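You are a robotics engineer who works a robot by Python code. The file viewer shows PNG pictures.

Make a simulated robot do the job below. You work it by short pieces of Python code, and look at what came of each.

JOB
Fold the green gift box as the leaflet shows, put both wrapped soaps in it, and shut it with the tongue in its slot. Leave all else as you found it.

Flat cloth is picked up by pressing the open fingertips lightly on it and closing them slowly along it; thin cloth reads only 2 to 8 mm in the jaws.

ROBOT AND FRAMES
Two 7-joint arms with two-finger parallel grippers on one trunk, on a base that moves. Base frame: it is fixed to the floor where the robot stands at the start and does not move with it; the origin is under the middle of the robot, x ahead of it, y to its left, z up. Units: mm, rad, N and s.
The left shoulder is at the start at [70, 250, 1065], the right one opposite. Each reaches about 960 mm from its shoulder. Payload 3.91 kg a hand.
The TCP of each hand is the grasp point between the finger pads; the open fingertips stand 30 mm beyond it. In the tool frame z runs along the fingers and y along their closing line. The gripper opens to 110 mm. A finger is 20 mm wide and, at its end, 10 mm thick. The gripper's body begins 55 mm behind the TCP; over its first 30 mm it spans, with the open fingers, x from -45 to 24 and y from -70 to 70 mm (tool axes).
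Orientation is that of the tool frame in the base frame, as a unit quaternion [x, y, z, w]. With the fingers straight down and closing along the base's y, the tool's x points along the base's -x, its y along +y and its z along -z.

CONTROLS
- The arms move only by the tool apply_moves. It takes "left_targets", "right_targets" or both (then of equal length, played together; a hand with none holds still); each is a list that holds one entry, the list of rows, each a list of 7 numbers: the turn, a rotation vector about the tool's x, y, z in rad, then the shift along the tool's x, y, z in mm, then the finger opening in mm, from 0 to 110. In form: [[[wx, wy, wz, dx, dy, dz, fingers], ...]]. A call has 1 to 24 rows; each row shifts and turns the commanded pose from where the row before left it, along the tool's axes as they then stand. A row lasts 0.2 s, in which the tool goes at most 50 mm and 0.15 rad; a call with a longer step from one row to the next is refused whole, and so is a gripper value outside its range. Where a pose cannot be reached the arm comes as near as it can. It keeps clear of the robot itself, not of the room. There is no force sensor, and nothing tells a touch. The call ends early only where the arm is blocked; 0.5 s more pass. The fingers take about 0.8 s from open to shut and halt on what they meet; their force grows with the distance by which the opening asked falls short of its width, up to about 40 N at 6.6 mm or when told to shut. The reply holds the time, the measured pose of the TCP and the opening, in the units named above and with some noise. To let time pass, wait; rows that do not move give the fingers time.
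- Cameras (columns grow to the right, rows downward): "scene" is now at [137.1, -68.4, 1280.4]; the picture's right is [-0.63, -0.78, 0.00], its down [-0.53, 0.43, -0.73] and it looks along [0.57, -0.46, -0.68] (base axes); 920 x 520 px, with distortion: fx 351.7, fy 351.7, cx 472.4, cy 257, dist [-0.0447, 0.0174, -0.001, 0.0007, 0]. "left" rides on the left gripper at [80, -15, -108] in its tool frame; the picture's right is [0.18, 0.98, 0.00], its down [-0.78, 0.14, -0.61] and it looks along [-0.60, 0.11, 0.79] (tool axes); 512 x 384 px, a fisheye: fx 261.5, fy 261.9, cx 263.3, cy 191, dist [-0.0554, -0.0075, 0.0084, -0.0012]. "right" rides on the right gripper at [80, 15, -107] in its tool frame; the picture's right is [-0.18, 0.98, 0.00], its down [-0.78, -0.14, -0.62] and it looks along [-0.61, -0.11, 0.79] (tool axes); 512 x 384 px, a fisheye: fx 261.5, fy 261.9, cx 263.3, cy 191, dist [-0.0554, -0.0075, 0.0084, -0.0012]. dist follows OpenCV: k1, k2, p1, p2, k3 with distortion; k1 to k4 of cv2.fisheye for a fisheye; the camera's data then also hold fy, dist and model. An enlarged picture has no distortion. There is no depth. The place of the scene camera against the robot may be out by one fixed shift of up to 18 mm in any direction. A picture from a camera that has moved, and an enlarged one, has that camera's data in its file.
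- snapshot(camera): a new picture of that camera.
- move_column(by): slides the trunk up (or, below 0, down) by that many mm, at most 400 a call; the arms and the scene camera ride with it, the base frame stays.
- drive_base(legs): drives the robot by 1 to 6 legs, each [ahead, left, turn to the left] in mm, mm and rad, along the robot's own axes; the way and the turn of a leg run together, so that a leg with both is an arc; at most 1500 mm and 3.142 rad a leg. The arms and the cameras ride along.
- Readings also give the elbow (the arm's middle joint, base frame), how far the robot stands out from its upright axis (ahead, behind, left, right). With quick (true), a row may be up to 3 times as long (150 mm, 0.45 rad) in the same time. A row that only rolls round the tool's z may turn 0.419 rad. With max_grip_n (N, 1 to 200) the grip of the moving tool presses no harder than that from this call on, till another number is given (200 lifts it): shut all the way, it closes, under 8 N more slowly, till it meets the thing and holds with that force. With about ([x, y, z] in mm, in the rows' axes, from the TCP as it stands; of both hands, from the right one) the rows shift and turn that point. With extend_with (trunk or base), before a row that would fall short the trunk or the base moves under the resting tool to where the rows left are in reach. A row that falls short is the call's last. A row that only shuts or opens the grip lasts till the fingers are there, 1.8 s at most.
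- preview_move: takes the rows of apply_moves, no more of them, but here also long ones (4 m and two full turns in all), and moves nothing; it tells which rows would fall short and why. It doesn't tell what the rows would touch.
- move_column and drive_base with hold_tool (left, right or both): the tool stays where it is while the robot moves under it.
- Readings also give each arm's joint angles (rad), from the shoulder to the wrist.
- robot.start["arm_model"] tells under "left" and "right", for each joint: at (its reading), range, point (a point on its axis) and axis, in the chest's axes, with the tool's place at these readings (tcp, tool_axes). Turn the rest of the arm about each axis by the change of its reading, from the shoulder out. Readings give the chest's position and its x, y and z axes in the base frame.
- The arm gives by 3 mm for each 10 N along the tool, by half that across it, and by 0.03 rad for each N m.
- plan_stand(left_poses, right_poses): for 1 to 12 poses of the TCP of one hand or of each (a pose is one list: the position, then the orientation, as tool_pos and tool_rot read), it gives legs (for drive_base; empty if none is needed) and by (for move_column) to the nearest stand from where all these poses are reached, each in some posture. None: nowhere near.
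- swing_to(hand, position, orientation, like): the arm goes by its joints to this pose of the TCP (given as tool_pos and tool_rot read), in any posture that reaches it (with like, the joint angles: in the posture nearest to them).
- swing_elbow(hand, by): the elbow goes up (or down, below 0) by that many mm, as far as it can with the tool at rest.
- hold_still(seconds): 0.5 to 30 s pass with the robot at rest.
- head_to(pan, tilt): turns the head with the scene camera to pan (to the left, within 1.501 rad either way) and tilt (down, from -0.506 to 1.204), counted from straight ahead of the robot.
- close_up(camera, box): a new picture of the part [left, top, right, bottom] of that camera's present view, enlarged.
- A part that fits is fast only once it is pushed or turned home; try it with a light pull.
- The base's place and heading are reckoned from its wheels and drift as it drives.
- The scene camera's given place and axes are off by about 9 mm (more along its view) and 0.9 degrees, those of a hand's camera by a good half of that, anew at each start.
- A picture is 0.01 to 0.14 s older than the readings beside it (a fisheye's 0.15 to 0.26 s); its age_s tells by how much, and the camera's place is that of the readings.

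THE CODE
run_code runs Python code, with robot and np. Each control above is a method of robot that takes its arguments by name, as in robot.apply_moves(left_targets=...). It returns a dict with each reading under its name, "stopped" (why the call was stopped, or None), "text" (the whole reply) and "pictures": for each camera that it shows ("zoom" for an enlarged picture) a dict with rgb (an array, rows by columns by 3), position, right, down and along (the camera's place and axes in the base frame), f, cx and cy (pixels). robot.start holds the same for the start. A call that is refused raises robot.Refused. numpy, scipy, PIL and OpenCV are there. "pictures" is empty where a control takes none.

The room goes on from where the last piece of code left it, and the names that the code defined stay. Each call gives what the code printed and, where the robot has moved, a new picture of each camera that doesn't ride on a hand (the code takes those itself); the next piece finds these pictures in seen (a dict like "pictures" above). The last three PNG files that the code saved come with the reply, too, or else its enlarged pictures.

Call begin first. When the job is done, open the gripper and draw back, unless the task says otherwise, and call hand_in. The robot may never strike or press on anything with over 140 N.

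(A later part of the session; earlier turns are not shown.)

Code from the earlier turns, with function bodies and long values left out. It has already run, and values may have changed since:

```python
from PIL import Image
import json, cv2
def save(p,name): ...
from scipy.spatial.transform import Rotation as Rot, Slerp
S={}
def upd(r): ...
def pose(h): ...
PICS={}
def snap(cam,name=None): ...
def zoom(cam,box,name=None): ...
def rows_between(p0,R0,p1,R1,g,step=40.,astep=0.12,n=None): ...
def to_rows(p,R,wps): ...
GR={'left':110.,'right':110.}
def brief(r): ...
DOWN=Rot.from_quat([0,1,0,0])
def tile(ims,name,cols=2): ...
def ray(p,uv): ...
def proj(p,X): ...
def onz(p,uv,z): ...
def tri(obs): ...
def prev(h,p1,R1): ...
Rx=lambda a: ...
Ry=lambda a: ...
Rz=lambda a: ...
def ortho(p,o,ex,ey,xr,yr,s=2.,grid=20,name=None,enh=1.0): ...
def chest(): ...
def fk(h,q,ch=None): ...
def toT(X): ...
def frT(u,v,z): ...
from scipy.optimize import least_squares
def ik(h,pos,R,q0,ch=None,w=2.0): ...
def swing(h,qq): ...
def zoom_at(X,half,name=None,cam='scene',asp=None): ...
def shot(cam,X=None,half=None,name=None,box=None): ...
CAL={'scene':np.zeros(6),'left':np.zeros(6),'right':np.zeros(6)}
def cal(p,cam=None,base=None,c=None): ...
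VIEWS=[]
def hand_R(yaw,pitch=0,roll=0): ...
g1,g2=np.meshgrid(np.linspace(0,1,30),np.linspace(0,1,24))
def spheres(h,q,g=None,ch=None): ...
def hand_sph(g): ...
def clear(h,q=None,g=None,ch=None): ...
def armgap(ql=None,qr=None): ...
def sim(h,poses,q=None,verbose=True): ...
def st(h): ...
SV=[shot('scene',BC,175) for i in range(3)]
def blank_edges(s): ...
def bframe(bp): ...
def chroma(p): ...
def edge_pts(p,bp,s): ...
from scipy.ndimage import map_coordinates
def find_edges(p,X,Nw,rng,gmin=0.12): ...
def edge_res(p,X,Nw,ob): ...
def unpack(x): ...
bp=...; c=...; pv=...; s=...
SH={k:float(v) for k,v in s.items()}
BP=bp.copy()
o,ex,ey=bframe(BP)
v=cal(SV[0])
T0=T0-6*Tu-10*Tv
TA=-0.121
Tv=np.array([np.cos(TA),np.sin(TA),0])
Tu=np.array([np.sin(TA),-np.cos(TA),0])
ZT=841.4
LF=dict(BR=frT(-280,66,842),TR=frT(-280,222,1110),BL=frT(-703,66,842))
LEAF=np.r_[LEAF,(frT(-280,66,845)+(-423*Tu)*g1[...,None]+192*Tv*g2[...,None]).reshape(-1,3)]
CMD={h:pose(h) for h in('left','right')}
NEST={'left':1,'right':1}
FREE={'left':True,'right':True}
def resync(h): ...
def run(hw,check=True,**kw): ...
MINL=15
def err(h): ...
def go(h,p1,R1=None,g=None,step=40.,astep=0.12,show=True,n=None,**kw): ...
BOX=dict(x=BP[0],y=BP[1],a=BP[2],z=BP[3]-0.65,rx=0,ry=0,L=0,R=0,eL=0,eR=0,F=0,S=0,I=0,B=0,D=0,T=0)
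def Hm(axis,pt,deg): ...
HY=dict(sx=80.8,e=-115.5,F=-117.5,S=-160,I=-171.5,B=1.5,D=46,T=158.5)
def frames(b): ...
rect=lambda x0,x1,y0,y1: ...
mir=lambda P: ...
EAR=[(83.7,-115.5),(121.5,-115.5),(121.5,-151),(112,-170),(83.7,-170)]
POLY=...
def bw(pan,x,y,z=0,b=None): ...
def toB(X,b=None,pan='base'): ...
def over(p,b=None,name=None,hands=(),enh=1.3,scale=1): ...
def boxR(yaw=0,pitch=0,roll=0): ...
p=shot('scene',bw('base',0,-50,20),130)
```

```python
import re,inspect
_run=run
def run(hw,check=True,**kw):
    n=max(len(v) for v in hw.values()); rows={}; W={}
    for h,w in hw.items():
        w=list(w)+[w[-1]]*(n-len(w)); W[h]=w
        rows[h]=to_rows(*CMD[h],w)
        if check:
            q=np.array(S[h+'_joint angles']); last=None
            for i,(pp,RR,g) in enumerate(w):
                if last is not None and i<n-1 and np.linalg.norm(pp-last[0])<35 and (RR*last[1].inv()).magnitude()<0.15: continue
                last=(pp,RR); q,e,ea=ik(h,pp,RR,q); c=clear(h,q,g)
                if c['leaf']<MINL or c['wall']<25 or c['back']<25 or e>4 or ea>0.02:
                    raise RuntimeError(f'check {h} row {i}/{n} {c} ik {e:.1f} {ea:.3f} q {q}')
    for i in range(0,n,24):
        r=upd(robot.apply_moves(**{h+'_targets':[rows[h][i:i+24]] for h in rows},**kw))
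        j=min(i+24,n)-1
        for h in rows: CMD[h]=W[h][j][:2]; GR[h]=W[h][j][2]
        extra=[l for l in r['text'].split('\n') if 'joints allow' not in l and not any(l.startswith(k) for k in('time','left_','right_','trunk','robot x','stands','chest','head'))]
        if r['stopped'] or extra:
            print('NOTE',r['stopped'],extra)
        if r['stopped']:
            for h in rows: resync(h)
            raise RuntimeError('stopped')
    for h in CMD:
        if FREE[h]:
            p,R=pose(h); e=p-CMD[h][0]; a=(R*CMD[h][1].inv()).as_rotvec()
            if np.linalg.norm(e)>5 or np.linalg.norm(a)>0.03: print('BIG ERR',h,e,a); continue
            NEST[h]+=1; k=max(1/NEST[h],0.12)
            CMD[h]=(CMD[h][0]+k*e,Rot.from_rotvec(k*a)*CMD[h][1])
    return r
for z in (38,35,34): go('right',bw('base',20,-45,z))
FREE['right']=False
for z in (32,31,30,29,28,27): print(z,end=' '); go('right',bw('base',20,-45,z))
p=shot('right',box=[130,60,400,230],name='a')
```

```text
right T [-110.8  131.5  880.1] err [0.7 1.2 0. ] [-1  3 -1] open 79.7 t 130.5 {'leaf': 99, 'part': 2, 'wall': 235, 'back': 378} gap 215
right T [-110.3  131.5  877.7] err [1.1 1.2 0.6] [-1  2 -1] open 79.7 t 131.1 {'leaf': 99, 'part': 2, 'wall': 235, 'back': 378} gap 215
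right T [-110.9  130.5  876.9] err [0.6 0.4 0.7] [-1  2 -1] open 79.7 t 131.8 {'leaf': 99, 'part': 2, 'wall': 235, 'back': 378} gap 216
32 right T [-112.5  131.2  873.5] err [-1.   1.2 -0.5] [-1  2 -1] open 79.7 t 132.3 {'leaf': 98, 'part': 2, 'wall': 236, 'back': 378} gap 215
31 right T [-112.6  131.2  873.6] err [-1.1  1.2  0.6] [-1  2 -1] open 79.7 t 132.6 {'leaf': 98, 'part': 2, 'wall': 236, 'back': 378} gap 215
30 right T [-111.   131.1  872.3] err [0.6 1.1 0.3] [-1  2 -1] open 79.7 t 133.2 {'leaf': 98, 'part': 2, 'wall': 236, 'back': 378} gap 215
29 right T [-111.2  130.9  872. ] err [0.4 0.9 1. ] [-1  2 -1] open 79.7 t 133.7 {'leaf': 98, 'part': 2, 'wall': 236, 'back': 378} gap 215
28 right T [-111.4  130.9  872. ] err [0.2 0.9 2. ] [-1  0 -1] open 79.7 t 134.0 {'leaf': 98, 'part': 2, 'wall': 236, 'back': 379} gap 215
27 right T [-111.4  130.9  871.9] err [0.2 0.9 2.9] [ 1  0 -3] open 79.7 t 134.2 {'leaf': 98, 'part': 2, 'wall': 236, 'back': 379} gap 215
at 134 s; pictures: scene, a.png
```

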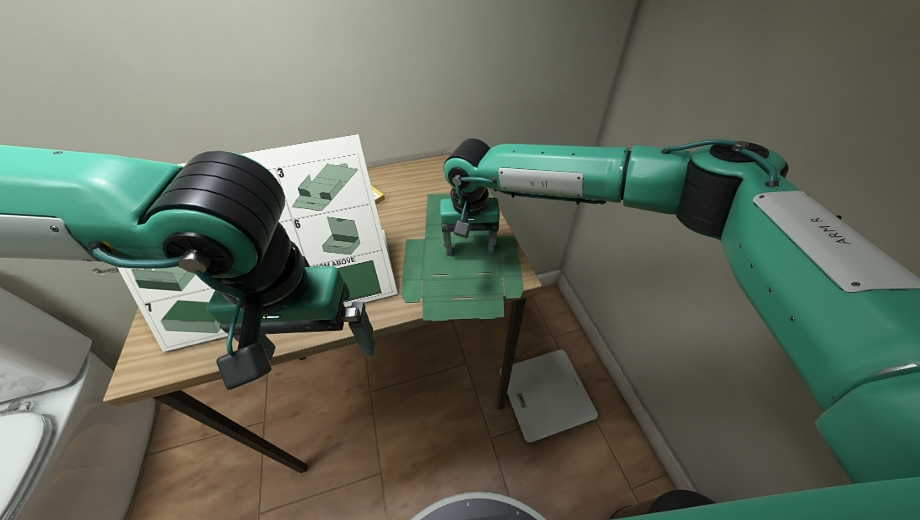

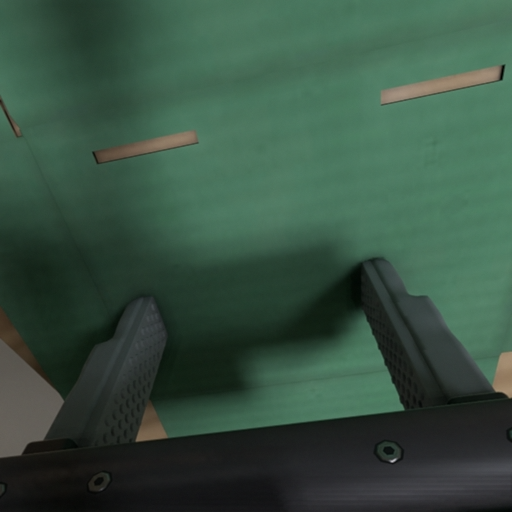

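```python
def drag(h,u,v,ang,frac=1.0,step=8):
    """move box origin toward table coords (u,v), heading TA+ang; the hand goes rigidly with it"""
    p0,R0=CMD[h]; o0=np.array([BOX['x'],BOX['y'],0]); a0=BOX['a']
    o1=frT(u,v,0); da=(TA+ang-a0)*frac
    p1=o1+Rz(TA+ang-a0).apply(p0-o0); p1=p0+(p1-p0)*frac
    r=go(h,p1,Rz(da)*R0,step=step,astep=0.03)
    o=p1+Rz(da).apply(o0-p0); BOX['x'],BOX['y']=o[:2]; BOX['a']=a0+da
drag('right',-105,90,0,0.35)
p=shot('scene',bw('base',0,-50,20),130); over(p,name='a',hands=['right']);
```

```text
right T [-101.7  101.   871.6] err [0.6 0.7 2.6] [1 2 1] open 79.6 t 135.4 {'leaf': 109, 'part': 2, 'wall': 212, 'back': 407} gap 210
at 135 s; pictures: scene, a.png
```

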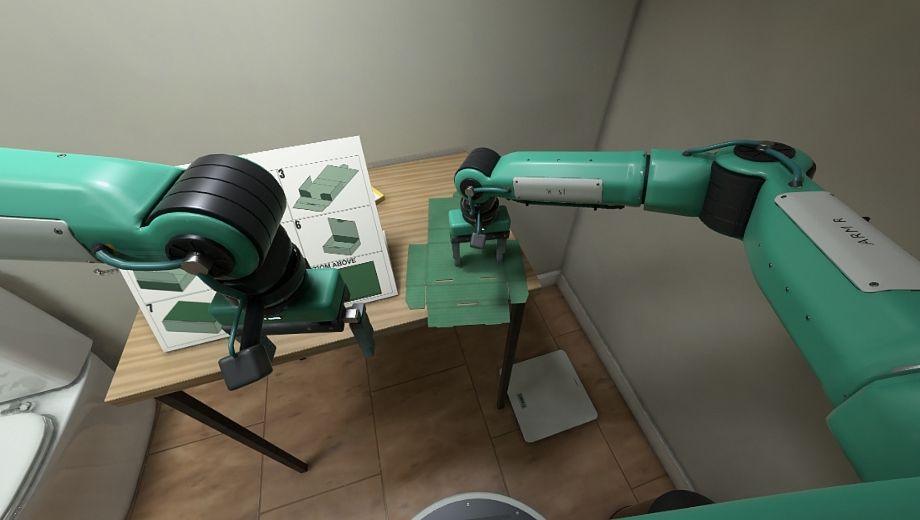

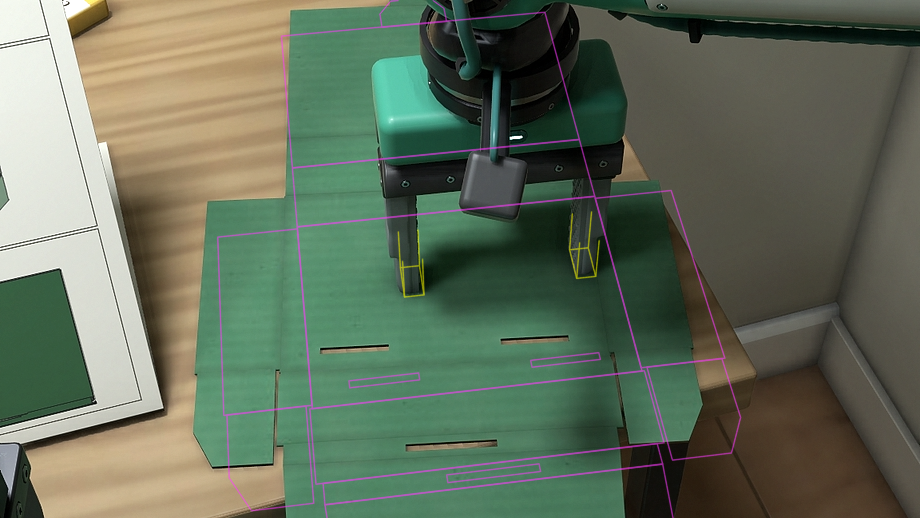

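```python
def fit_flat(ps,span=24,aspan=0.12,sel=None):
    P,N=blank_edges(SH)
    if sel is not None: m=sel(P); P,N=P[m],N[m]
    def pts(p,bp):
        o,ex,ey=bframe(bp); X=o+P[:,:1]*ex+P[:,1:]*ey; Nw=N[:,:1]*ex+N[:,1:]*ey
        X[:,2]-=(((p['position']-X)*Nw).sum(1)>0)*1.2
        return X,Nw
    z=ZT+1.3; c0=bw('base',0,-60)
    def mk(du,dv,da):
        a=BOX['a']+da; c=c0+du*Tu+dv*Tv; return np.array([c[0]+60*np.cos(a),c[1]+60*np.sin(a),a,z])
    def score(bp):
        sc=0
        for p in ps:
            X,Nw=pts(p,bp); C=chroma(p); uv=proj(p,np.r_[X-2*Nw,X+2*Nw]); v=map_coordinates(C,[uv[:,1],uv[:,0]],order=0,mode='nearest')
            sc+=((v[:len(X)]>0.1)&(v[len(X):]<0.02)).sum()
        return sc
    best=max((score(mk(du,dv,da)),du,dv,da) for du in np.arange(-span,span+1,3) for dv in np.arange(-span,span+1,3) for da in np.arange(-aspan,aspan+.001,0.02))
    x=np.array(best[1:],float)
    for rng in(4,2,1.5):
        OB=[find_edges(p,*pts(p,mk(*x)),rng) for p in ps]
        f=lambda x:np.concatenate([edge_res(p,*pts(p,mk(*x)),ob) for p,ob in zip(ps,OB)])
        x=least_squares(f,x,loss='cauchy',f_scale=0.5,x_scale=[1,1,.01]).x
    bp=mk(*x); BOX['x'],BOX['y'],BOX['a']=bp[:3]
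    print('fit shift',x.round(3),'n',[len(o) for o in OB],'med',np.median(abs(f(x))).round(2),'-> T',toT(bw('base',0,0)).round(1),'ang',round(BOX['a']-TA,3))
fit_flat([p]); 
# lift, re-place with a slight tilt so that the tips' edges bear
go('right',CMD['right'][0]+[0,0,10],show=False); FREE['right']=True
def tipTCP(tip,R,off=(0,0,30)): return np.array(tip,float)-R.apply(off)
R=boxR(0,-0.2)
go('right',tipTCP(bw('base',10,-30,8),R,(-10,0,30)),R)
FREE['right']=False
go('right',tipTCP(bw('base',10,-30,-2.5),R,(-10,0,30)),R,step=4)
drag('right',-105,90,0,0.4)
p=shot('scene',bw('base',0,-50,20),130); fit_flat([p]); over(p,name='a',hands=['right']);
```

```text
fit shift [-6.5  18.62 -0.07] n [104] med 4.37 -> T [-116.6  165.7  842. ] ang -0.243
right T [-119.4  119.4  877.5] err [-1.3  0.5  0. ] [0 2 1] open 79.8 t 136.8 {'leaf': 90, 'part': 2, 'wall': 219, 'back': 408} gap 190
right T [-119.1  118.5  873.4] err [-1.2 -0.3  6.4] [ 2 -2 -1] open 79.9 t 137.5 {'leaf': 91, 'part': 2, 'wall': 219, 'back': 408} gap 192
right T [-110.4   91.2  872.9] err [-1.7  2.2  5.9] [ -3 -10  -1] open 79.9 t 138.7 {'leaf': 104, 'part': 2, 'wall': 197, 'back': 436} gap 190
fit shift [-2.28  5.97 -0.04] n [98] med 2.65 -> T [-111.7  141.3  842. ] ang -0.188
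at 139 s; pictures: scene, a.png
```

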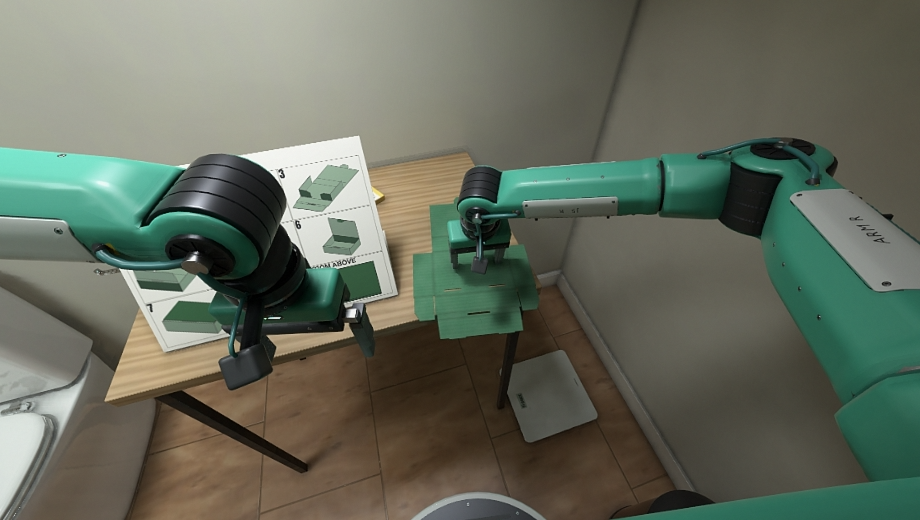

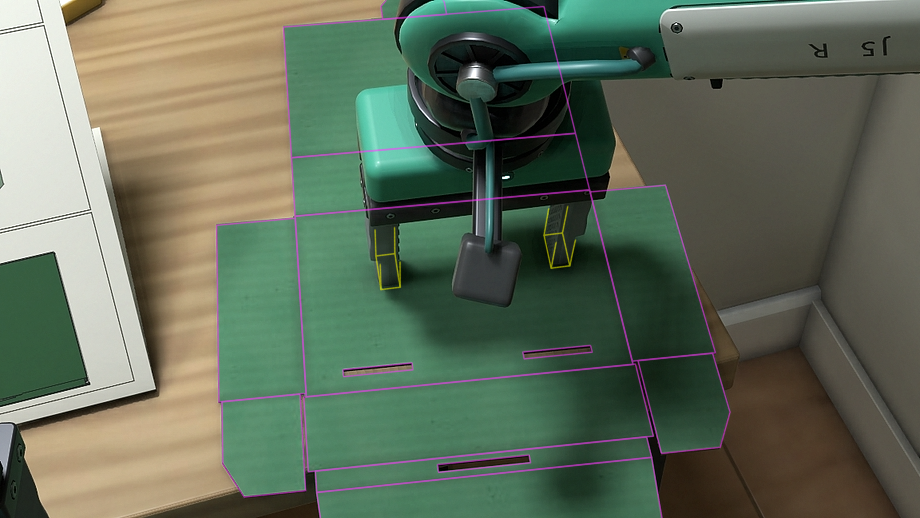

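```python
def fit_flat(ps,span=24,aspan=0.12,sel=None):
    P,N=blank_edges(SH)
    if sel is not None: m=sel(P); P,N=P[m],N[m]
    def pts(p,bp):
        o,ex,ey=bframe(bp); X=o+P[:,:1]*ex+P[:,1:]*ey; Nw=N[:,:1]*ex+N[:,1:]*ey
        X[:,2]-=(((p['position']-X)*Nw).sum(1)>0)*1.2
        return X,Nw
    z=ZT+1.3; c0=bw('base',0,-60); a0=BOX['a']
    def mk(du,dv,da):
        a=a0+da; c=c0+du*Tu+dv*Tv; return np.array([c[0]+60*np.cos(a),c[1]+60*np.sin(a),a,z])
    def score(bp):
        sc=0
        for p in ps:
            X,Nw=pts(p,bp); C=chroma(p); uv=proj(p,np.r_[X-2*Nw,X+2*Nw]); v=map_coordinates(C,[uv[:,1],uv[:,0]],order=0,mode='nearest')
            sc+=((v[:len(X)]>0.1)&(v[len(X):]<0.02)).sum()
        return sc
    best=max((score(mk(du,dv,da)),du,dv,da) for du in np.arange(-span,span+1,3) for dv in np.arange(-span,span+1,3) for da in np.arange(-aspan,aspan+.001,0.02))
    x=np.array(best[1:],float)
    for rng in(4,2,1.5):
        OB=[find_edges(p,*pts(p,mk(*x)),rng) for p in ps]
        f=lambda x:np.concatenate([edge_res(p,*pts(p,mk(*x)),ob) for p,ob in zip(ps,OB)])
        x=least_squares(f,x,loss='cauchy',f_scale=0.5,x_scale=[1,1,.01]).x
    bp=mk(*x); BOX['x'],BOX['y'],BOX['a']=bp[:3]
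    print('fit shift',x.round(3),'n',[len(o) for o in OB],'med',np.median(abs(f(x))).round(2),'-> T',toT(bw('base',0,0)).round(1),'ang',round(BOX['a']-TA,3))
go('right',CMD['right'][0]+[0,0,3.3])
for fr in (0.6,1.0):
    drag('right',-105,90,0,fr)
    p=shot('scene',bw('base',0,-60,20),150); fit_flat([p])
over(p,name='a',hands=['right']);
```

```text
right T [-108.8   91.9  873.1] err [-0.   2.9  2.8] [ 1 -2 -5] open 79.9 t 139.3 {'leaf': 103, 'part': 2, 'wall': 197, 'back': 436} gap 190
right T [-98.2  60.5 872.9] err [0.6 1.4 2.6] [-1 -3 -3] open 79.9 t 140.4 {'leaf': 120, 'part': 2, 'wall': 175, 'back': 465} gap 198
fit shift [-1.66  6.08 -0.07] n [117] med 0.09 -> T [-105.5  116.4  842. ] ang -0.141
right T [-90.2  35.4 873.2] err [0.2 1.2 2.9] [ 2 -4 -5] open 79.9 t 141.7 {'leaf': 133, 'part': 2, 'wall': 155, 'back': 491} gap 210
fit shift [-2.07  6.89 -0.08] n [110] med 0.18 -> T [-102.4   96.7  842. ] ang -0.078
at 142 s; pictures: scene, a.png
```

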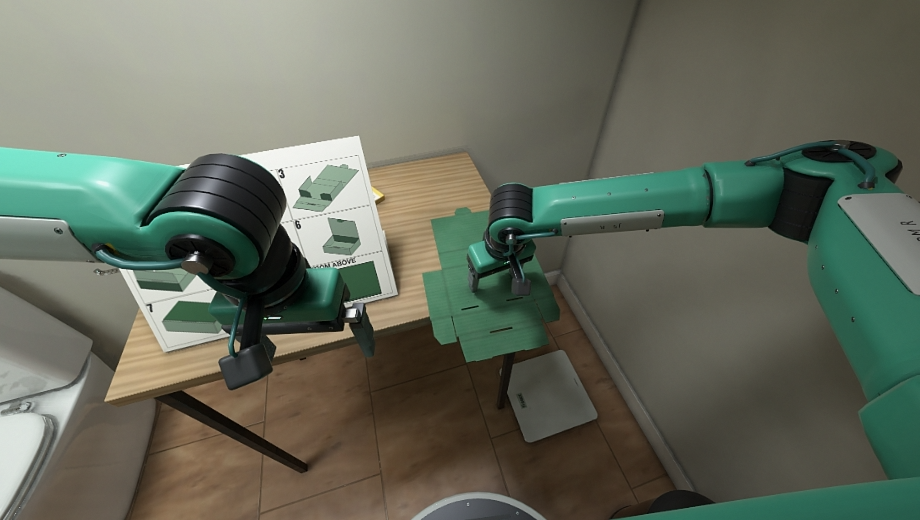

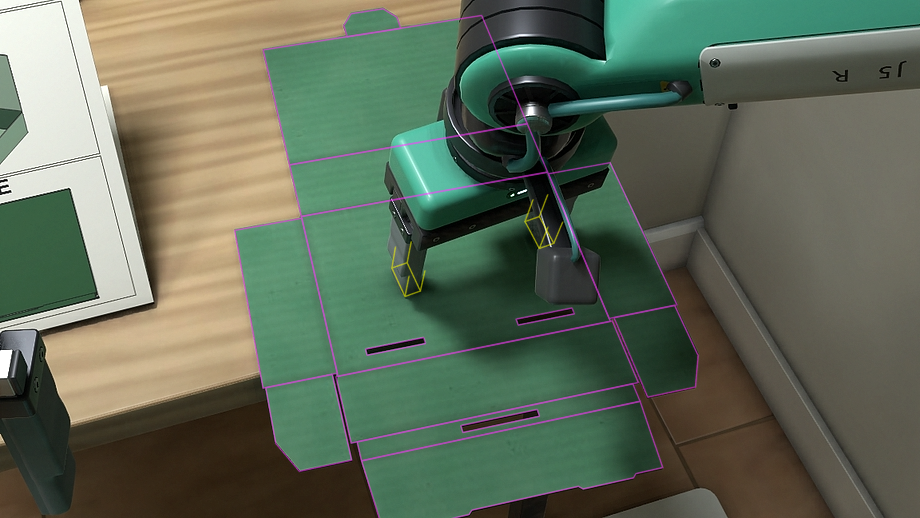

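```python
def fcorners(g,L=28):
    return np.array([(x,sg*(g/2+y),z) for sg in(1,-1) for x in(-10,10) for y in(0,10) for z in(30,30-L)])
def low(R,g): return R.apply(fcorners(g))[:,2].min()
def press(h,x,y,R,g,depth=3,pan='base',hover=12):
    """put the fingertips on the base at box coords x,y"""
    if not FREE[h]:
        go(h,CMD[h][0]+[0,0,hover+3],show=False); FREE[h]=True
    c=bw(pan,x,y)-R.apply([0,0,30]); c[2]=ZT+0.7-low(R,g)
    go(h,c+[0,0,hover],R,g,show=False); go(h,c+[0,0,3],show=False); FREE[h]=False
    go(h,c-[0,0,depth],step=4)
press('right',10,-22,boxR(-0.08,-0.15),80)
for it in range(3):
    drag('right',-105,90,0.02)
    p=shot('scene',bw('base',0,-60,20),150); fit_flat([p],span=12)
over(p,name='a',hands=['right']);
```

```text
right T [-94.7  69.4 872.7] err [ 0.2 -0.2  2.4] [ 0 -1 -2] open 79.8 t 144.7 {'leaf': 125, 'part': 2, 'wall': 179, 'back': 454} gap 195
right T [-94.8  65.4 873.3] err [0.1 1.6 3. ] [ 0 -6 -3] open 79.7 t 145.8 {'leaf': 126, 'part': 2, 'wall': 176, 'back': 458} gap 201
fit shift [-2.88  3.9  -0.08] n [107] med 0.19 -> T [-103.3   93.8  842. ] ang -0.057
right T [-94.8  62.  873.3] err [-0.5  1.3  3. ] [ 1 -2 -7] open 79.6 t 146.5 {'leaf': 125, 'part': 2, 'wall': 174, 'back': 461} gap 207
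fit shift [-1.96  2.13 -0.06] n [105] med 0.18 -> T [-103.1   92.1  842. ] ang -0.044
right T [-94.   59.5 873.4] err [0.2 0.3 3.1] [ 0  4 -3] open 79.6 t 147.5 {'leaf': 126, 'part': 2, 'wall': 171, 'back': 463} gap 214
fit shift [-1.41  1.42 -0.06] n [106] med 0.15 -> T [-103.    91.4  842. ] ang -0.037
at 148 s; pictures: scene, a.png
```

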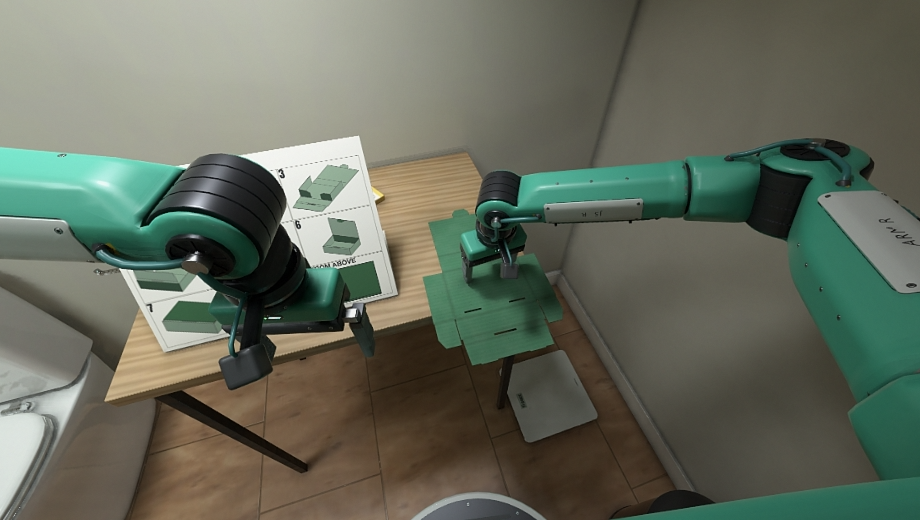

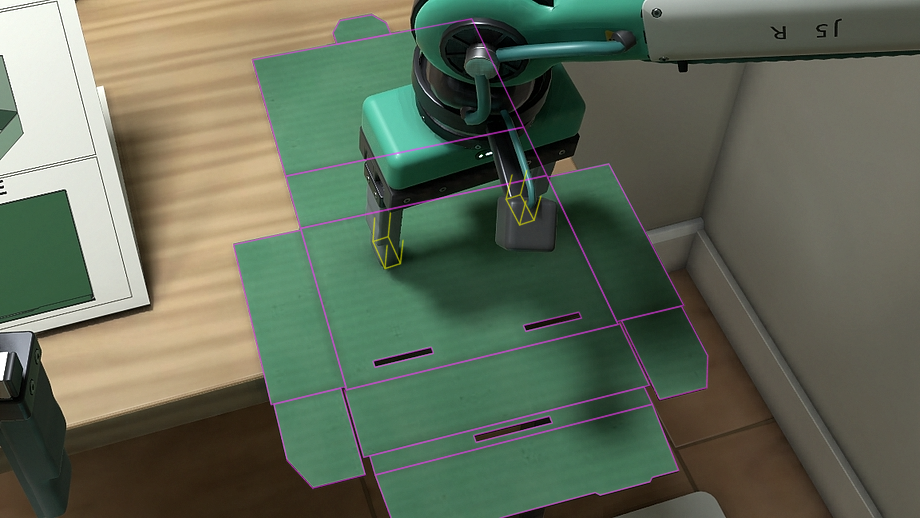

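```python
def boxpts(x0,x1,y0,y1,z0,z1,n=(3,5,3)):
    return np.array([(x,y,z) for x in np.linspace(x0,x1,n[0]) for y in np.linspace(y0,y1,n[1]) for z in np.linspace(z0,z1,n[2])])
def hull(h,g):
    cy=-15 if h=='left' else 15
    P=[boxpts(-24,24,-58,58,-112,-55,(4,9,4)),boxpts(-46,-24,-20,20,-110,-60,(2,3,3)),boxpts(72,118,cy-20,cy+22,-142,-95,(3,3,3)),boxpts(-36,36,-36,36,-160,-112,(3,3,2))]
    for sg in(1,-1):
        P+= [boxpts(-10,10,sg*g/2,sg*(g/2+10),2,30,(3,2,8)),boxpts(-11,11,sg*g/2,sg*(g/2+15),-55,2,(3,2,10))]
    return np.concatenate(P)
def tabclear(h,p,R,g):
    X=toT(p+R.apply(hull(h,g)))
    d=np.stack([np.maximum(X[:,0],-780-X[:,0]),np.maximum(-X[:,1],X[:,1]-520),np.maximum(X[:,2]-ZT,ZT-90-X[:,2])],1)
    return (np.linalg.norm(np.maximum(d,0),axis=1)+np.minimum(d.max(1),0)).min()
def handgap(pl,pr):
    from scipy.spatial import cKDTree
    a=pl[0]+pl[1].apply(hull('left',pl[2])); b=pr[0]+pr[1].apply(hull('right',pr[2]))
    return cKDTree(a).query(b)[0].min()
def cur(h): return (*CMD[h],GR[h])
def Bdir(v): return frames(BOX)['base'][:3,:3]@np.array(v,float)
def side_R(sg,el):   # sg=-1 left wall: tool points to +x and down by el
    return Rz(BOX['a'])*Rx(sg*(np.pi/2-np.radians(el)))*DOWN
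def side_pose(sg,el,ax,az,y):
    """upper inner corner of the closed tips at box (ax,az)"""
    R=side_R(sg,el); return bw('base',ax,y,az)-R.apply([0,sg*10,30]),R,0.
def side_phi(sg,el,phi,y,r=33):
    f=np.radians(phi); e=np.radians(el)
    w=np.array([np.cos(f),np.sin(f)]); n=np.array([np.sin(f),-np.cos(f)])   # outward-positive coords
    d=np.array([np.cos(e),np.sin(e)])                                        # from tip back along the finger
    t=np.array([np.sin(e),-np.cos(e)])                                       # along the end face
    off=0.65
    for D,L in((d,28),(t,20)):
        dw,dn=D@w,D@n
        if dn<0: off=max(off,0.65-dn*min(L,(42.2-r)/dw if dw>1e-6 else L))
    A=r*w+off*n
    return side_pose(sg,el,sg*(HY['sx']+A[0]),A[1],y)
print(side_R(-1,55).apply([0,0,1]),side_R(-1,55).apply([0,-1,0]))
press('right',20,-42,boxR(0,0),80)
yL=-113
for nm,w in [('in',side_pose(-1,55,-150,-19,yL)),('under',side_pose(-1,55,-114,-19,yL))]+[(ph,side_phi(-1,55,ph,yL if ph<45 else -100)) for ph in(0,20,40,60,90,120,150)]:
    print(nm,toB(w[0]).round(1),'table',tabclear('left',*w).round(1),'hands',handgap(w,cur('right')).round())
w=side_pose(-1,55,-150,60,yL); sim('left',[w[:2],side_pose(-1,55,-150,-19,yL)[:2],side_phi(-1,55,150,-100)[:2]])
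```

```text
[-0.09 -0.57 -0.82] [-0.13 -0.81  0.57]
right T [-85.2  48.7 872.3] err [-0.6  0.   3.2] [-1 -5  3] open 79.9 t 150.2 {'leaf': 138, 'part': 2, 'wall': 174, 'back': 461} gap 212
in [-175.4 -113.    -0.2] table 3.5 hands 124.0
under [-139.4 -113.    -0.2] table 4.8 hands 89.0
0 [-139.2 -113.     5. ] table 4.9 hands 88.0
20 [-139.6 -113.    23.5] table 6.6 hands 89.0
40 [-133.5 -113.    37.7] table 10.6 hands 83.0
60 [-123.3 -100.    47.1] table 17.4 hands 70.0
90 [-106.8 -100.    51.8] table 22.2 hands 55.0
120 [ -90.3 -100.    47.7] table 18.1 hands 38.0
150 [ -78.8 -100.    37.4] table 7.7 hands 27.0
left [-282.43  -15.11  920.88] {'leaf': 71, 'wall': 646, 'back': 519, 'gap': 72} ikerr 0.0 q [ 1.43  0.83 -1.8   2.1  -1.74  0.73 -1.72]
left [-282.43  -15.11  841.88] {'leaf': 54, 'wall': 646, 'back': 519, 'gap': 81} ikerr 0.0 q [ 1.3   0.79 -1.86  2.   -1.86  0.63 -1.74]
left [-185.44   -5.66  879.45] {'leaf': 59, 'wall': 549, 'back': 510, 'gap': 17} ikerr 0.0 q [ 1.35  0.56 -1.79  1.9  -1.85  0.71 -1.59]
at 150 s; pictures: scene
```

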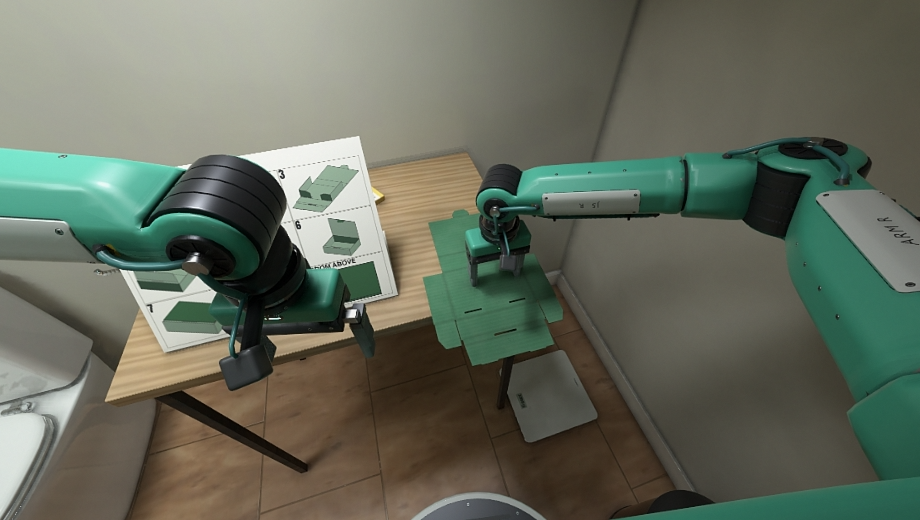

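```python
def look(name='a',c=(0,-70,20),half=125,hands=('left','right')):
    p=shot('scene',bw('base',*c),half); PICS['s']=p; return over(p,name=name,hands=hands)
def hlook(h,name='b',box=(110,0,420,260),hands=(),scale=1.5):
    p=shot(h,box=box); PICS[h]=p; return over(p,name=name,hands=hands,scale=scale)
go('left',*side_pose(-1,55,-160,70,yL-15))
go('left',*side_pose(-1,55,-150,-19,yL-10),step=20)
go('left',*side_pose(-1,55,-140,-19,yL-3),step=20)
go('left',*side_pose(-1,55,-114,-19,yL),step=8)
look(); hlook('left',hands=['left']);
```

```text
left T [-291.7  -30.7  930.6] err [ 1.1 -0.8 -0.2] [-1 -3  5] open 0.2 t 152.5 {'leaf': 108, 'part': 2, 'wall': 702, 'back': 538} gap 130
left T [-282.   -24.3  841.6] err [ 0.7  0.7 -0.2] [-2 -2  3] open 0.2 t 153.9 {'leaf': 65, 'part': 2, 'wall': 692, 'back': 531} gap 125
left T [-272.   -18.4  841.8] err [ 0.4  0.  -0.1] [-2 -2  3] open 0.2 t 154.6 {'leaf': 61, 'part': 2, 'wall': 682, 'back': 526} gap 113
left T [-245.3  -16.8  840.7] err [ 1.  -0.3 -1. ] [-2 -2  3] open 0.2 t 156.1 {'leaf': 58, 'part': 2, 'wall': 656, 'back': 524} gap 89
at 156 s; pictures: scene, a.png, b.png
```

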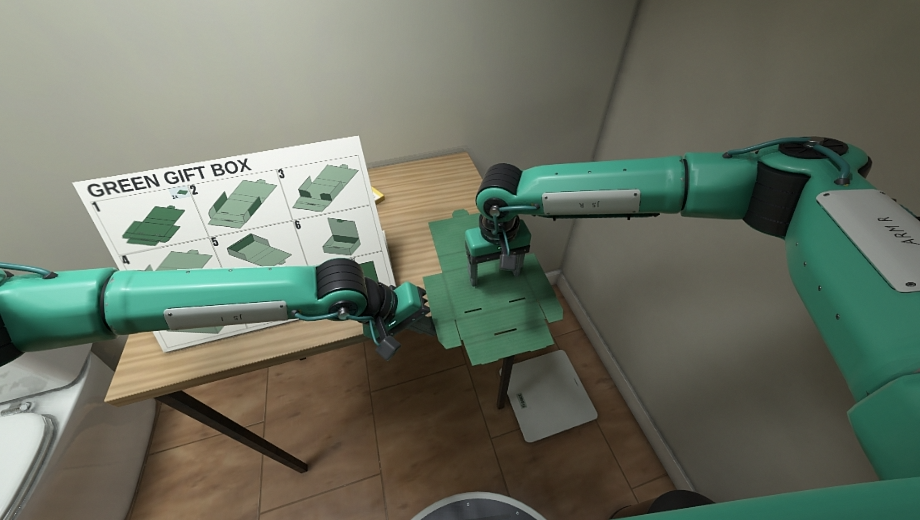

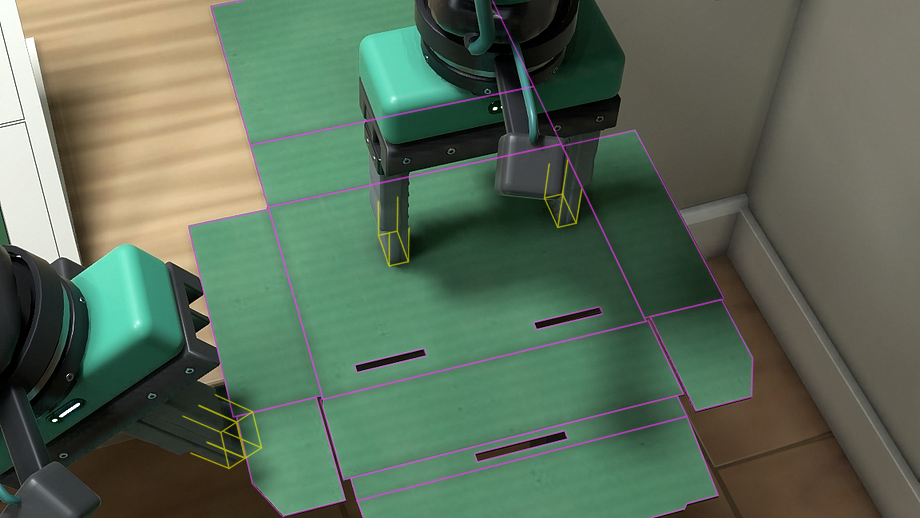

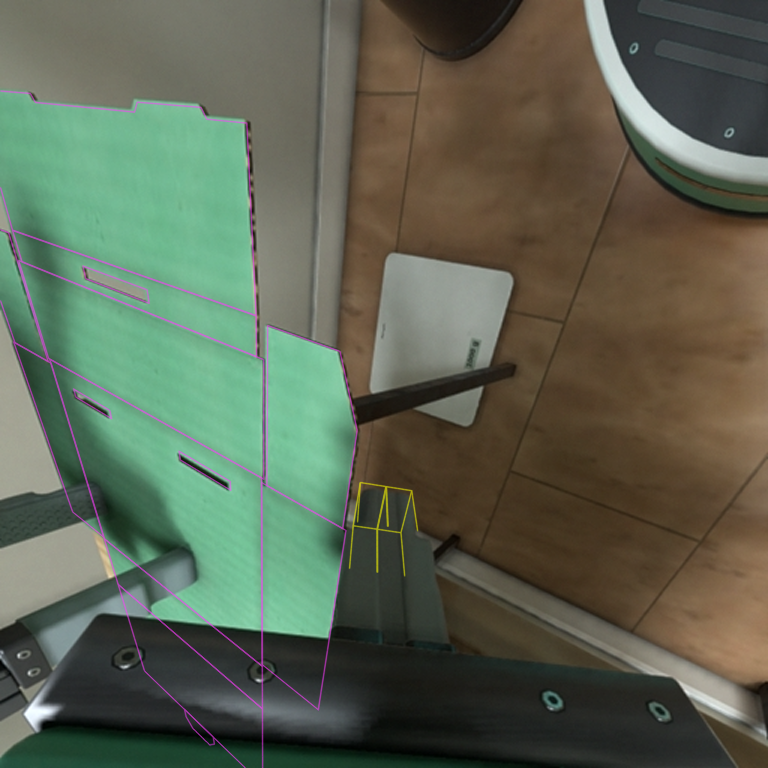

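```python
FREE['left']=False
def yfun(ph,y0,y1): return float(np.interp(ph,[35,60],[y0,y1]))
run({'left':[side_phi(-1,55,ph,yfun(ph,yL,-102)) for ph in np.arange(0,71,5)]})
print(err('left'),err('right'))
BOX['L']=70
look(); hlook('left',hands=['left']);
```

```text
(array([-1.03,  0.86, -1.07]), array([-0., -0.,  0.])) (array([ 0.44, -0.45,  3.5 ]), array([-0.  , -0.01,  0.  ]))
at 160 s; pictures: scene, a.png, b.png
```

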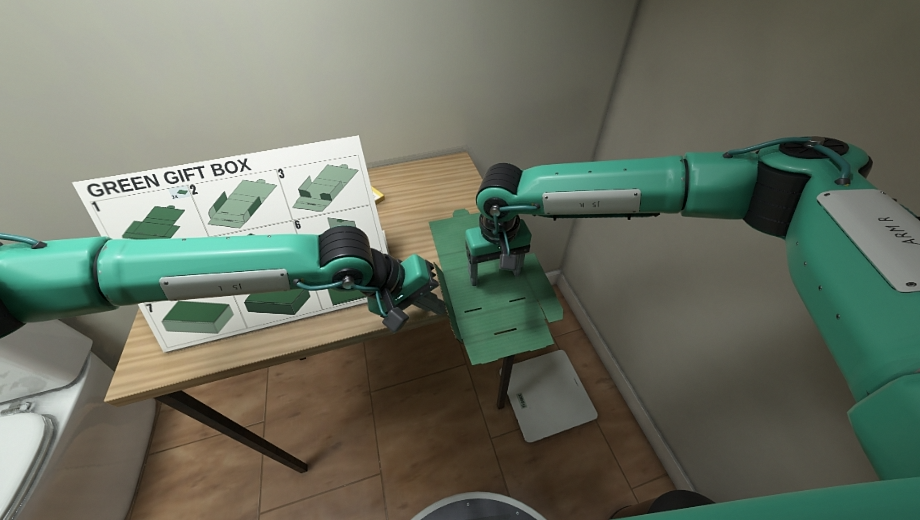

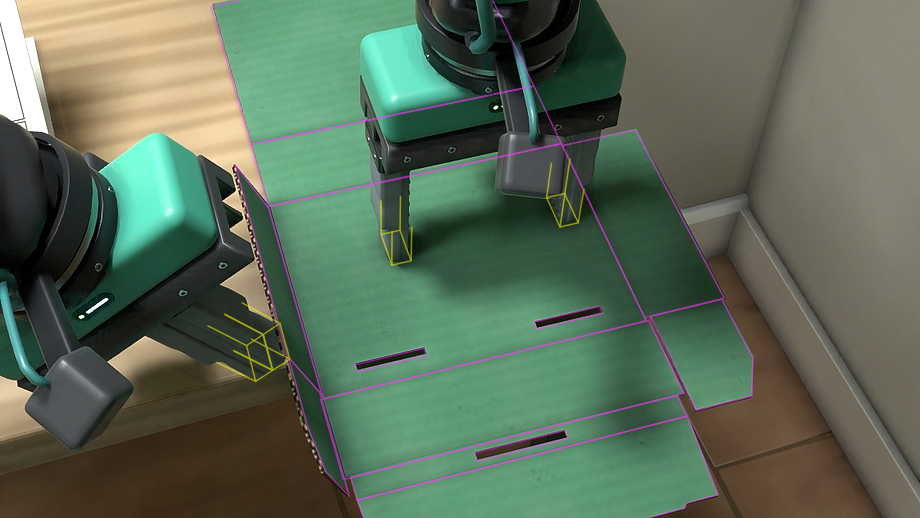

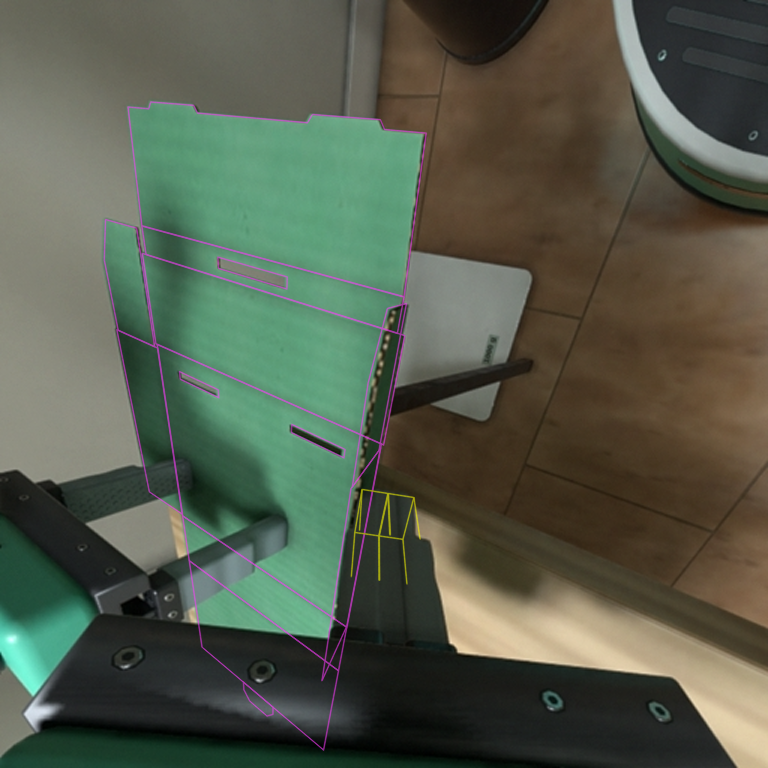

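```python
def grad(p):
    if 'gx' not in p:
        im=np.sqrt(cv2.GaussianBlur(p['rgb'].astype(np.float32),(0,0),1.0)+4)
        p['gx']=cv2.Sobel(im,cv2.CV_32F,1,0)/8; p['gy']=cv2.Sobel(im,cv2.CV_32F,0,1)/8
    return p['gx'],p['gy']
def escore(p,b,edges,cap=0.8):
    F=frames(b); gx,gy=grad(p); H,W=gx.shape[:2]; tot=0;cnt=0
    for pan,A,B in edges:
        L=np.hypot(A[0]-B[0],A[1]-B[1]); t=np.linspace(0.04,0.96,max(3,int(L/2)))[:,None]
        X=np.array([*A,0,1])*(1-t)+np.array([*B,0,1])*t; X=(X@F[pan].T)[:,:3]
        if (((X-p['position'])@p['along'])<10).any(): continue
        uv=proj(p,X); d=uv[-1]-uv[0]; n=np.array([-d[1],d[0]])/(np.linalg.norm(d)+1e-9)
        ok=(uv[:,0]>2)&(uv[:,0]<W-3)&(uv[:,1]>2)&(uv[:,1]<H-3)
        if not ok.any(): continue
        u=uv[ok].astype(np.float32); sx=cv2.remap(gx,u[None,:,0],u[None,:,1],cv2.INTER_LINEAR)[0]; sy=cv2.remap(gy,u[None,:,0],u[None,:,1],cv2.INTER_LINEAR)[0]
        gn=np.linalg.norm(sx*n[0]+sy*n[1],axis=1); gt=np.linalg.norm(sx*n[1]-sy*n[0],axis=1)
        tot+=np.minimum(np.maximum(gn-0.5*gt,0),cap).sum(); cnt+=ok.sum()
    return tot,cnt
FE={'R':[('R',(123,-115.5),(123,0)),('R',(83,0),(123,0))],'eR':[('eR',EAR[i],EAR[i+1]) for i in(1,2,3)]+[('eR',EAR[4],EAR[0])]}
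FE['L']=[('L',(-a[0],a[1]),(-b[0],b[1])) for _,a,b in FE['R']]; FE['eL']=[('eL',(-a[0],a[1]),(-b[0],b[1])) for _,a,b in FE['eR']]
FE['F']=[('F',(82,-117.5),(82,-160)),('F',(-82,-117.5),(-82,-160))]
FE['S']=[('S',(-21,-163.4),(21,-163.4)),('S',(-21,-167.6),(21,-167.6))]
PI_=POLY['I'][0]; FE['I']=[('I',PI_[i],PI_[i+1]) for i in range(len(PI_)-1)]
FE['B']=[('B',(80.8,1.5),(80.8,46)),('B',(-80.8,1.5),(-80.8,46))]
FE['D']=[('D',(80.8,46),(80.8,158.7)),('D',(-80.8,46),(-80.8,158.7)),('D',(-80.8,158.7),(-21,158.7)),('D',(80.8,158.7),(21,158.7))]
PT_=POLY['T'][0]; FE['T']=[('T',PT_[i],PT_[i+1]) for i in range(len(PT_)-1)]
FE['base']=[('base',(s*28,y),(s*62,y)) for s in(1,-1) for y in(-107.7,-103.5)]
from scipy.ndimage import gaussian_filter1d
def scan(k,lo,hi,ps,pans=None,st_=0.5,sm=2):
    E=sum((FE[q] for q in(pans or [k])),[]); A=np.arange(lo,hi+1e-6,st_); sc=[]
    for a in A:
        b=dict(BOX); b[k]=a; sc.append(sum(escore(p,b,E)[0] for p in ps))
    sc=gaussian_filter1d(np.array(sc),sm); pk=[i for i in range(1,len(A)-1) if sc[i]>=sc[i-1] and sc[i]>sc[i+1]]
    pk=sorted(pk,key=lambda i:-sc[i])[:3]; print(k,[(float(A[i]),round(float(sc[i]),1)) for i in pk])
    if pk: BOX[k]=float(A[pk[0]])
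run({'left':[side_phi(-1,55,ph,-102) for ph in np.arange(75,116,5)]})
print(err('left'),err('right')); p1=shot('scene',bw('base',0,-70,20),125); scan('L',90,130,[p1],['L','eL'])
run({'left':[side_phi(-1,55,ph,-102) for ph in np.arange(105,34,-10)]})
robot.hold_still(seconds=1)
look(); hlook('left'); scan('L',40,120,[PICS['s'],PICS['left']],['L','eL'])
over(PICS['s'],name='a'); over(PICS['left'],name='b',scale=1.5);
```

```text
(array([-0.41,  0.4 ,  1.04]), array([-0., -0.,  0.])) (array([ 0.55, -0.54,  3.5 ]), array([-0.  , -0.01,  0.  ]))
L [(113.0, 66.0), (97.0, 33.1)]
L [(72.5, 134.0), (84.5, 100.0), (50.0, 74.4)]
at 165 s; pictures: scene, a.png, b.png
```

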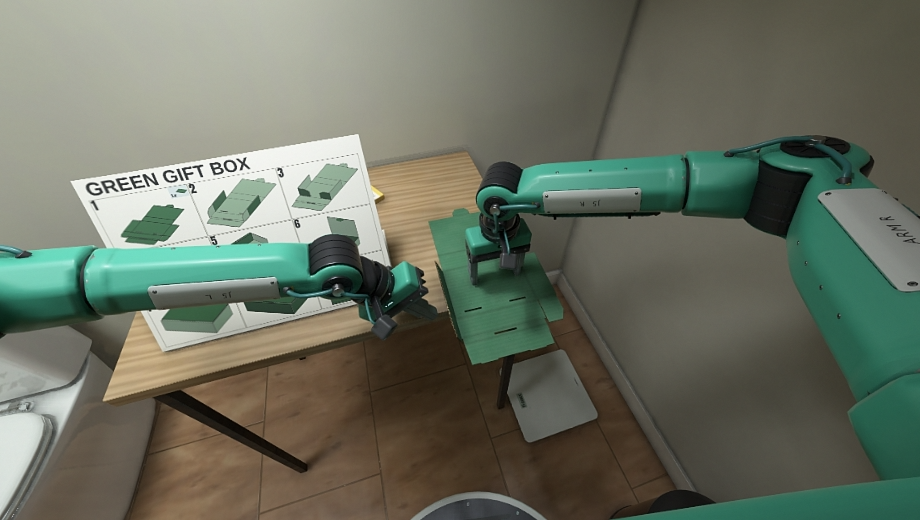

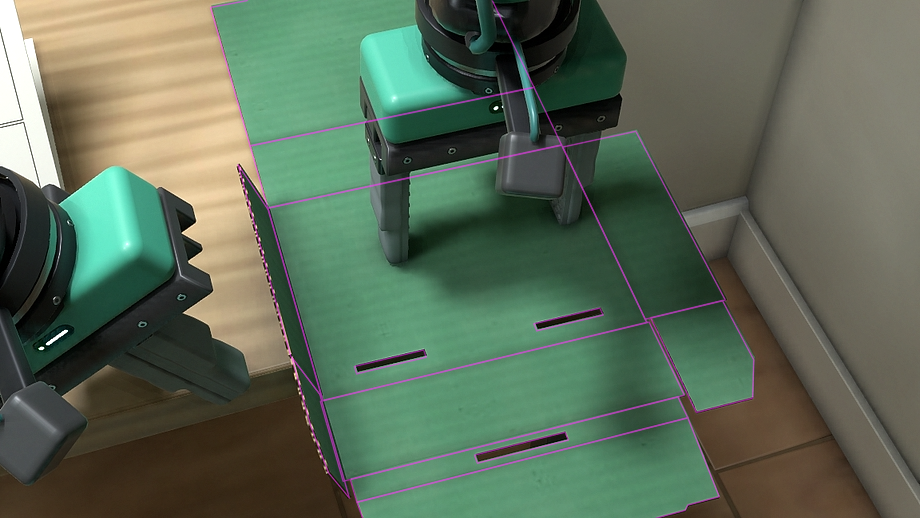

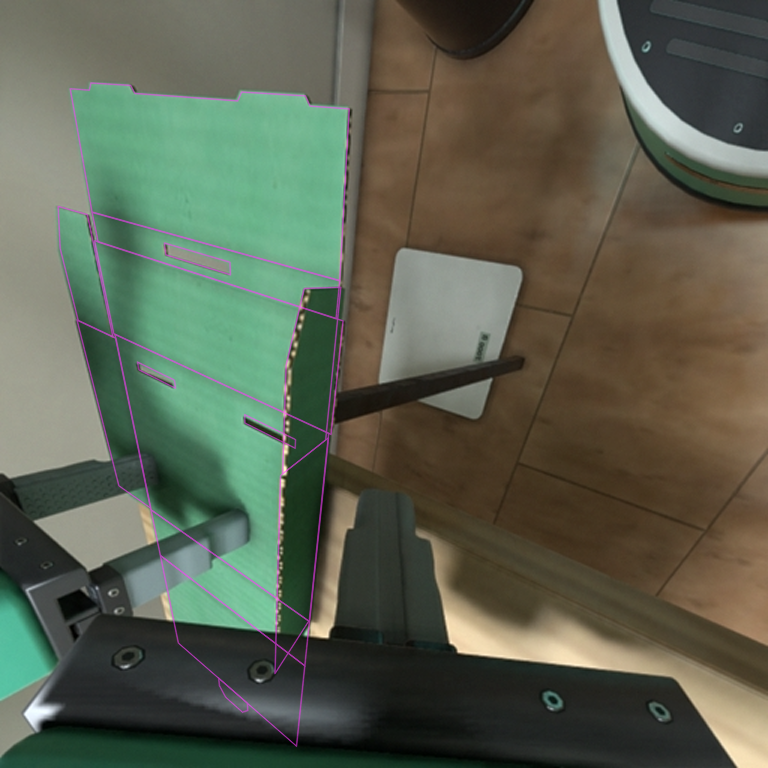

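```python
def overbend(h,sg,top,y,lo=60,el=55):
    k='L' if sg<0 else 'R'
    run({h:[side_phi(sg,el,ph,y) for ph in np.r_[np.arange(lo,top-4,6),top,top]]})
    print(err('left')[0],err('right')[0]); p1=shot('scene',bw('base',0,-70,20),125); scan(k,top-15,top+10,[p1],[k,'e'+k])
    run({h:[side_phi(sg,el,ph,y) for ph in np.r_[np.arange(top-8,lo,-10),lo]]})
    robot.hold_still(seconds=1)
    look(None); hlook(h,None); scan(k,lo,120,[PICS['s'],PICS[h]],[k,'e'+k])
    return p1
p1=overbend('left',-1,135,-102)
robot.hold_still(seconds=10)
look(None); hlook('left',None); scan('L',60,120,[PICS['s'],PICS['left']],['L','eL'])
save(p1,'a.png'); over(PICS['left'],name='b',scale=1.5);
```

```text
[0.81 0.34 1.03] [ 0.47 -0.65  3.5 ]
L [(131.5, 74.8), (138.5, 49.0), (125.5, 38.2)]
L [(84.0, 145.0), (87.5, 138.6), (60.5, 61.7)]
L [(88.0, 143.9), (85.0, 141.3), (72.5, 47.8)]
at 181 s; pictures: scene, a.png, b.png
```

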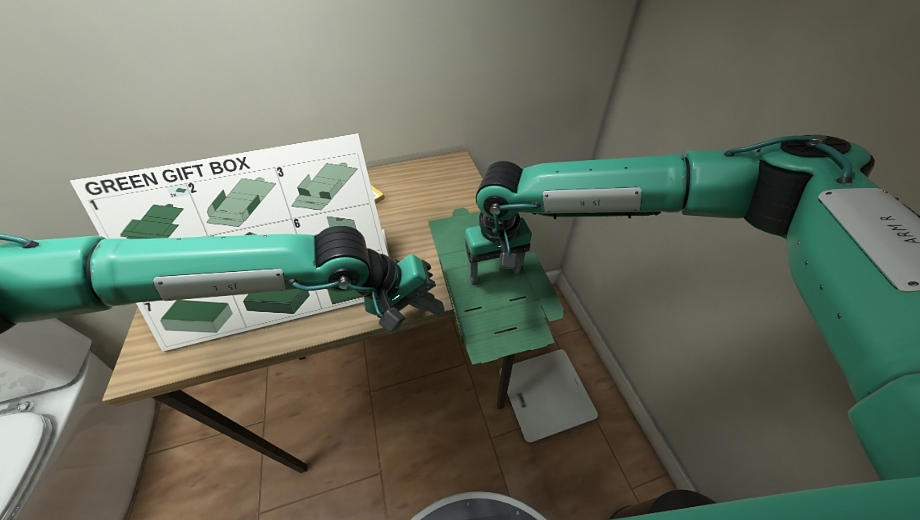

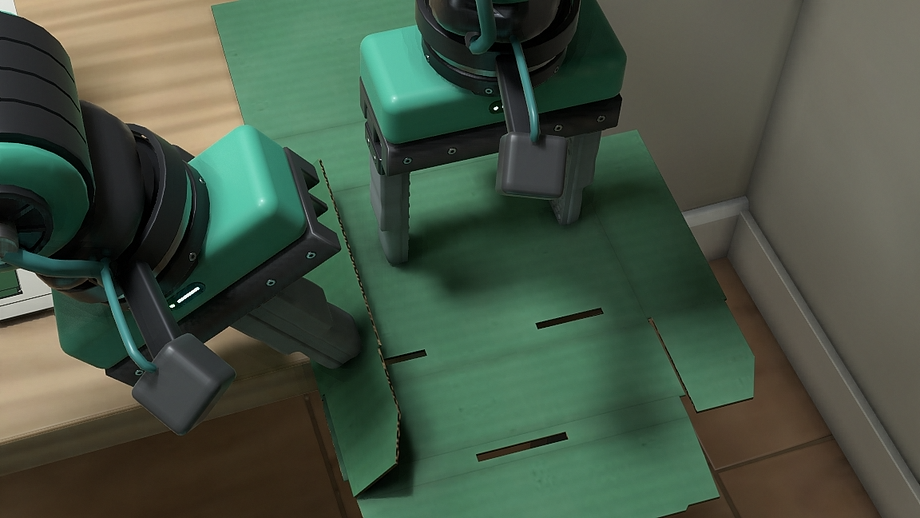

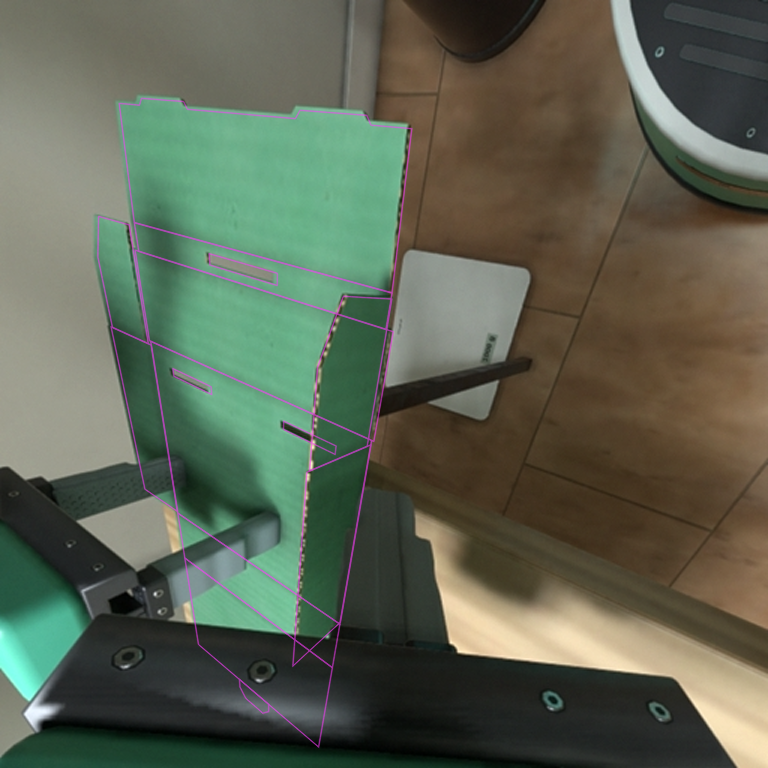

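```python
p1=overbend('left',-1,141,-102)
go('left',*side_pose(-1,55,-140,70,-110),step=25); FREE['left']=True
look(None); hlook('left',None); scan('L',60,120,[PICS['s'],PICS['left']],['L','eL'],sm=4)
over(PICS['s'],name='a');
```

```text
[-1.81  0.9  -0.85] [ 0.48 -0.75  3.5 ]
L [(136.5, 75.2), (144.0, 47.1), (129.5, 37.7)]
L [(94.0, 142.1), (83.5, 104.3), (62.5, 70.6)]
left T [-271.   -12.3  930.1] err [ 1.3  0.2 -0.8] [-2 -3  1] open 0.2 t 188.0 {'leaf': 93, 'part': 2, 'wall': 683, 'back': 519} gap 106
L [(93.5, 157.3), (83.5, 91.6)]
at 188 s; pictures: scene, a.png
```

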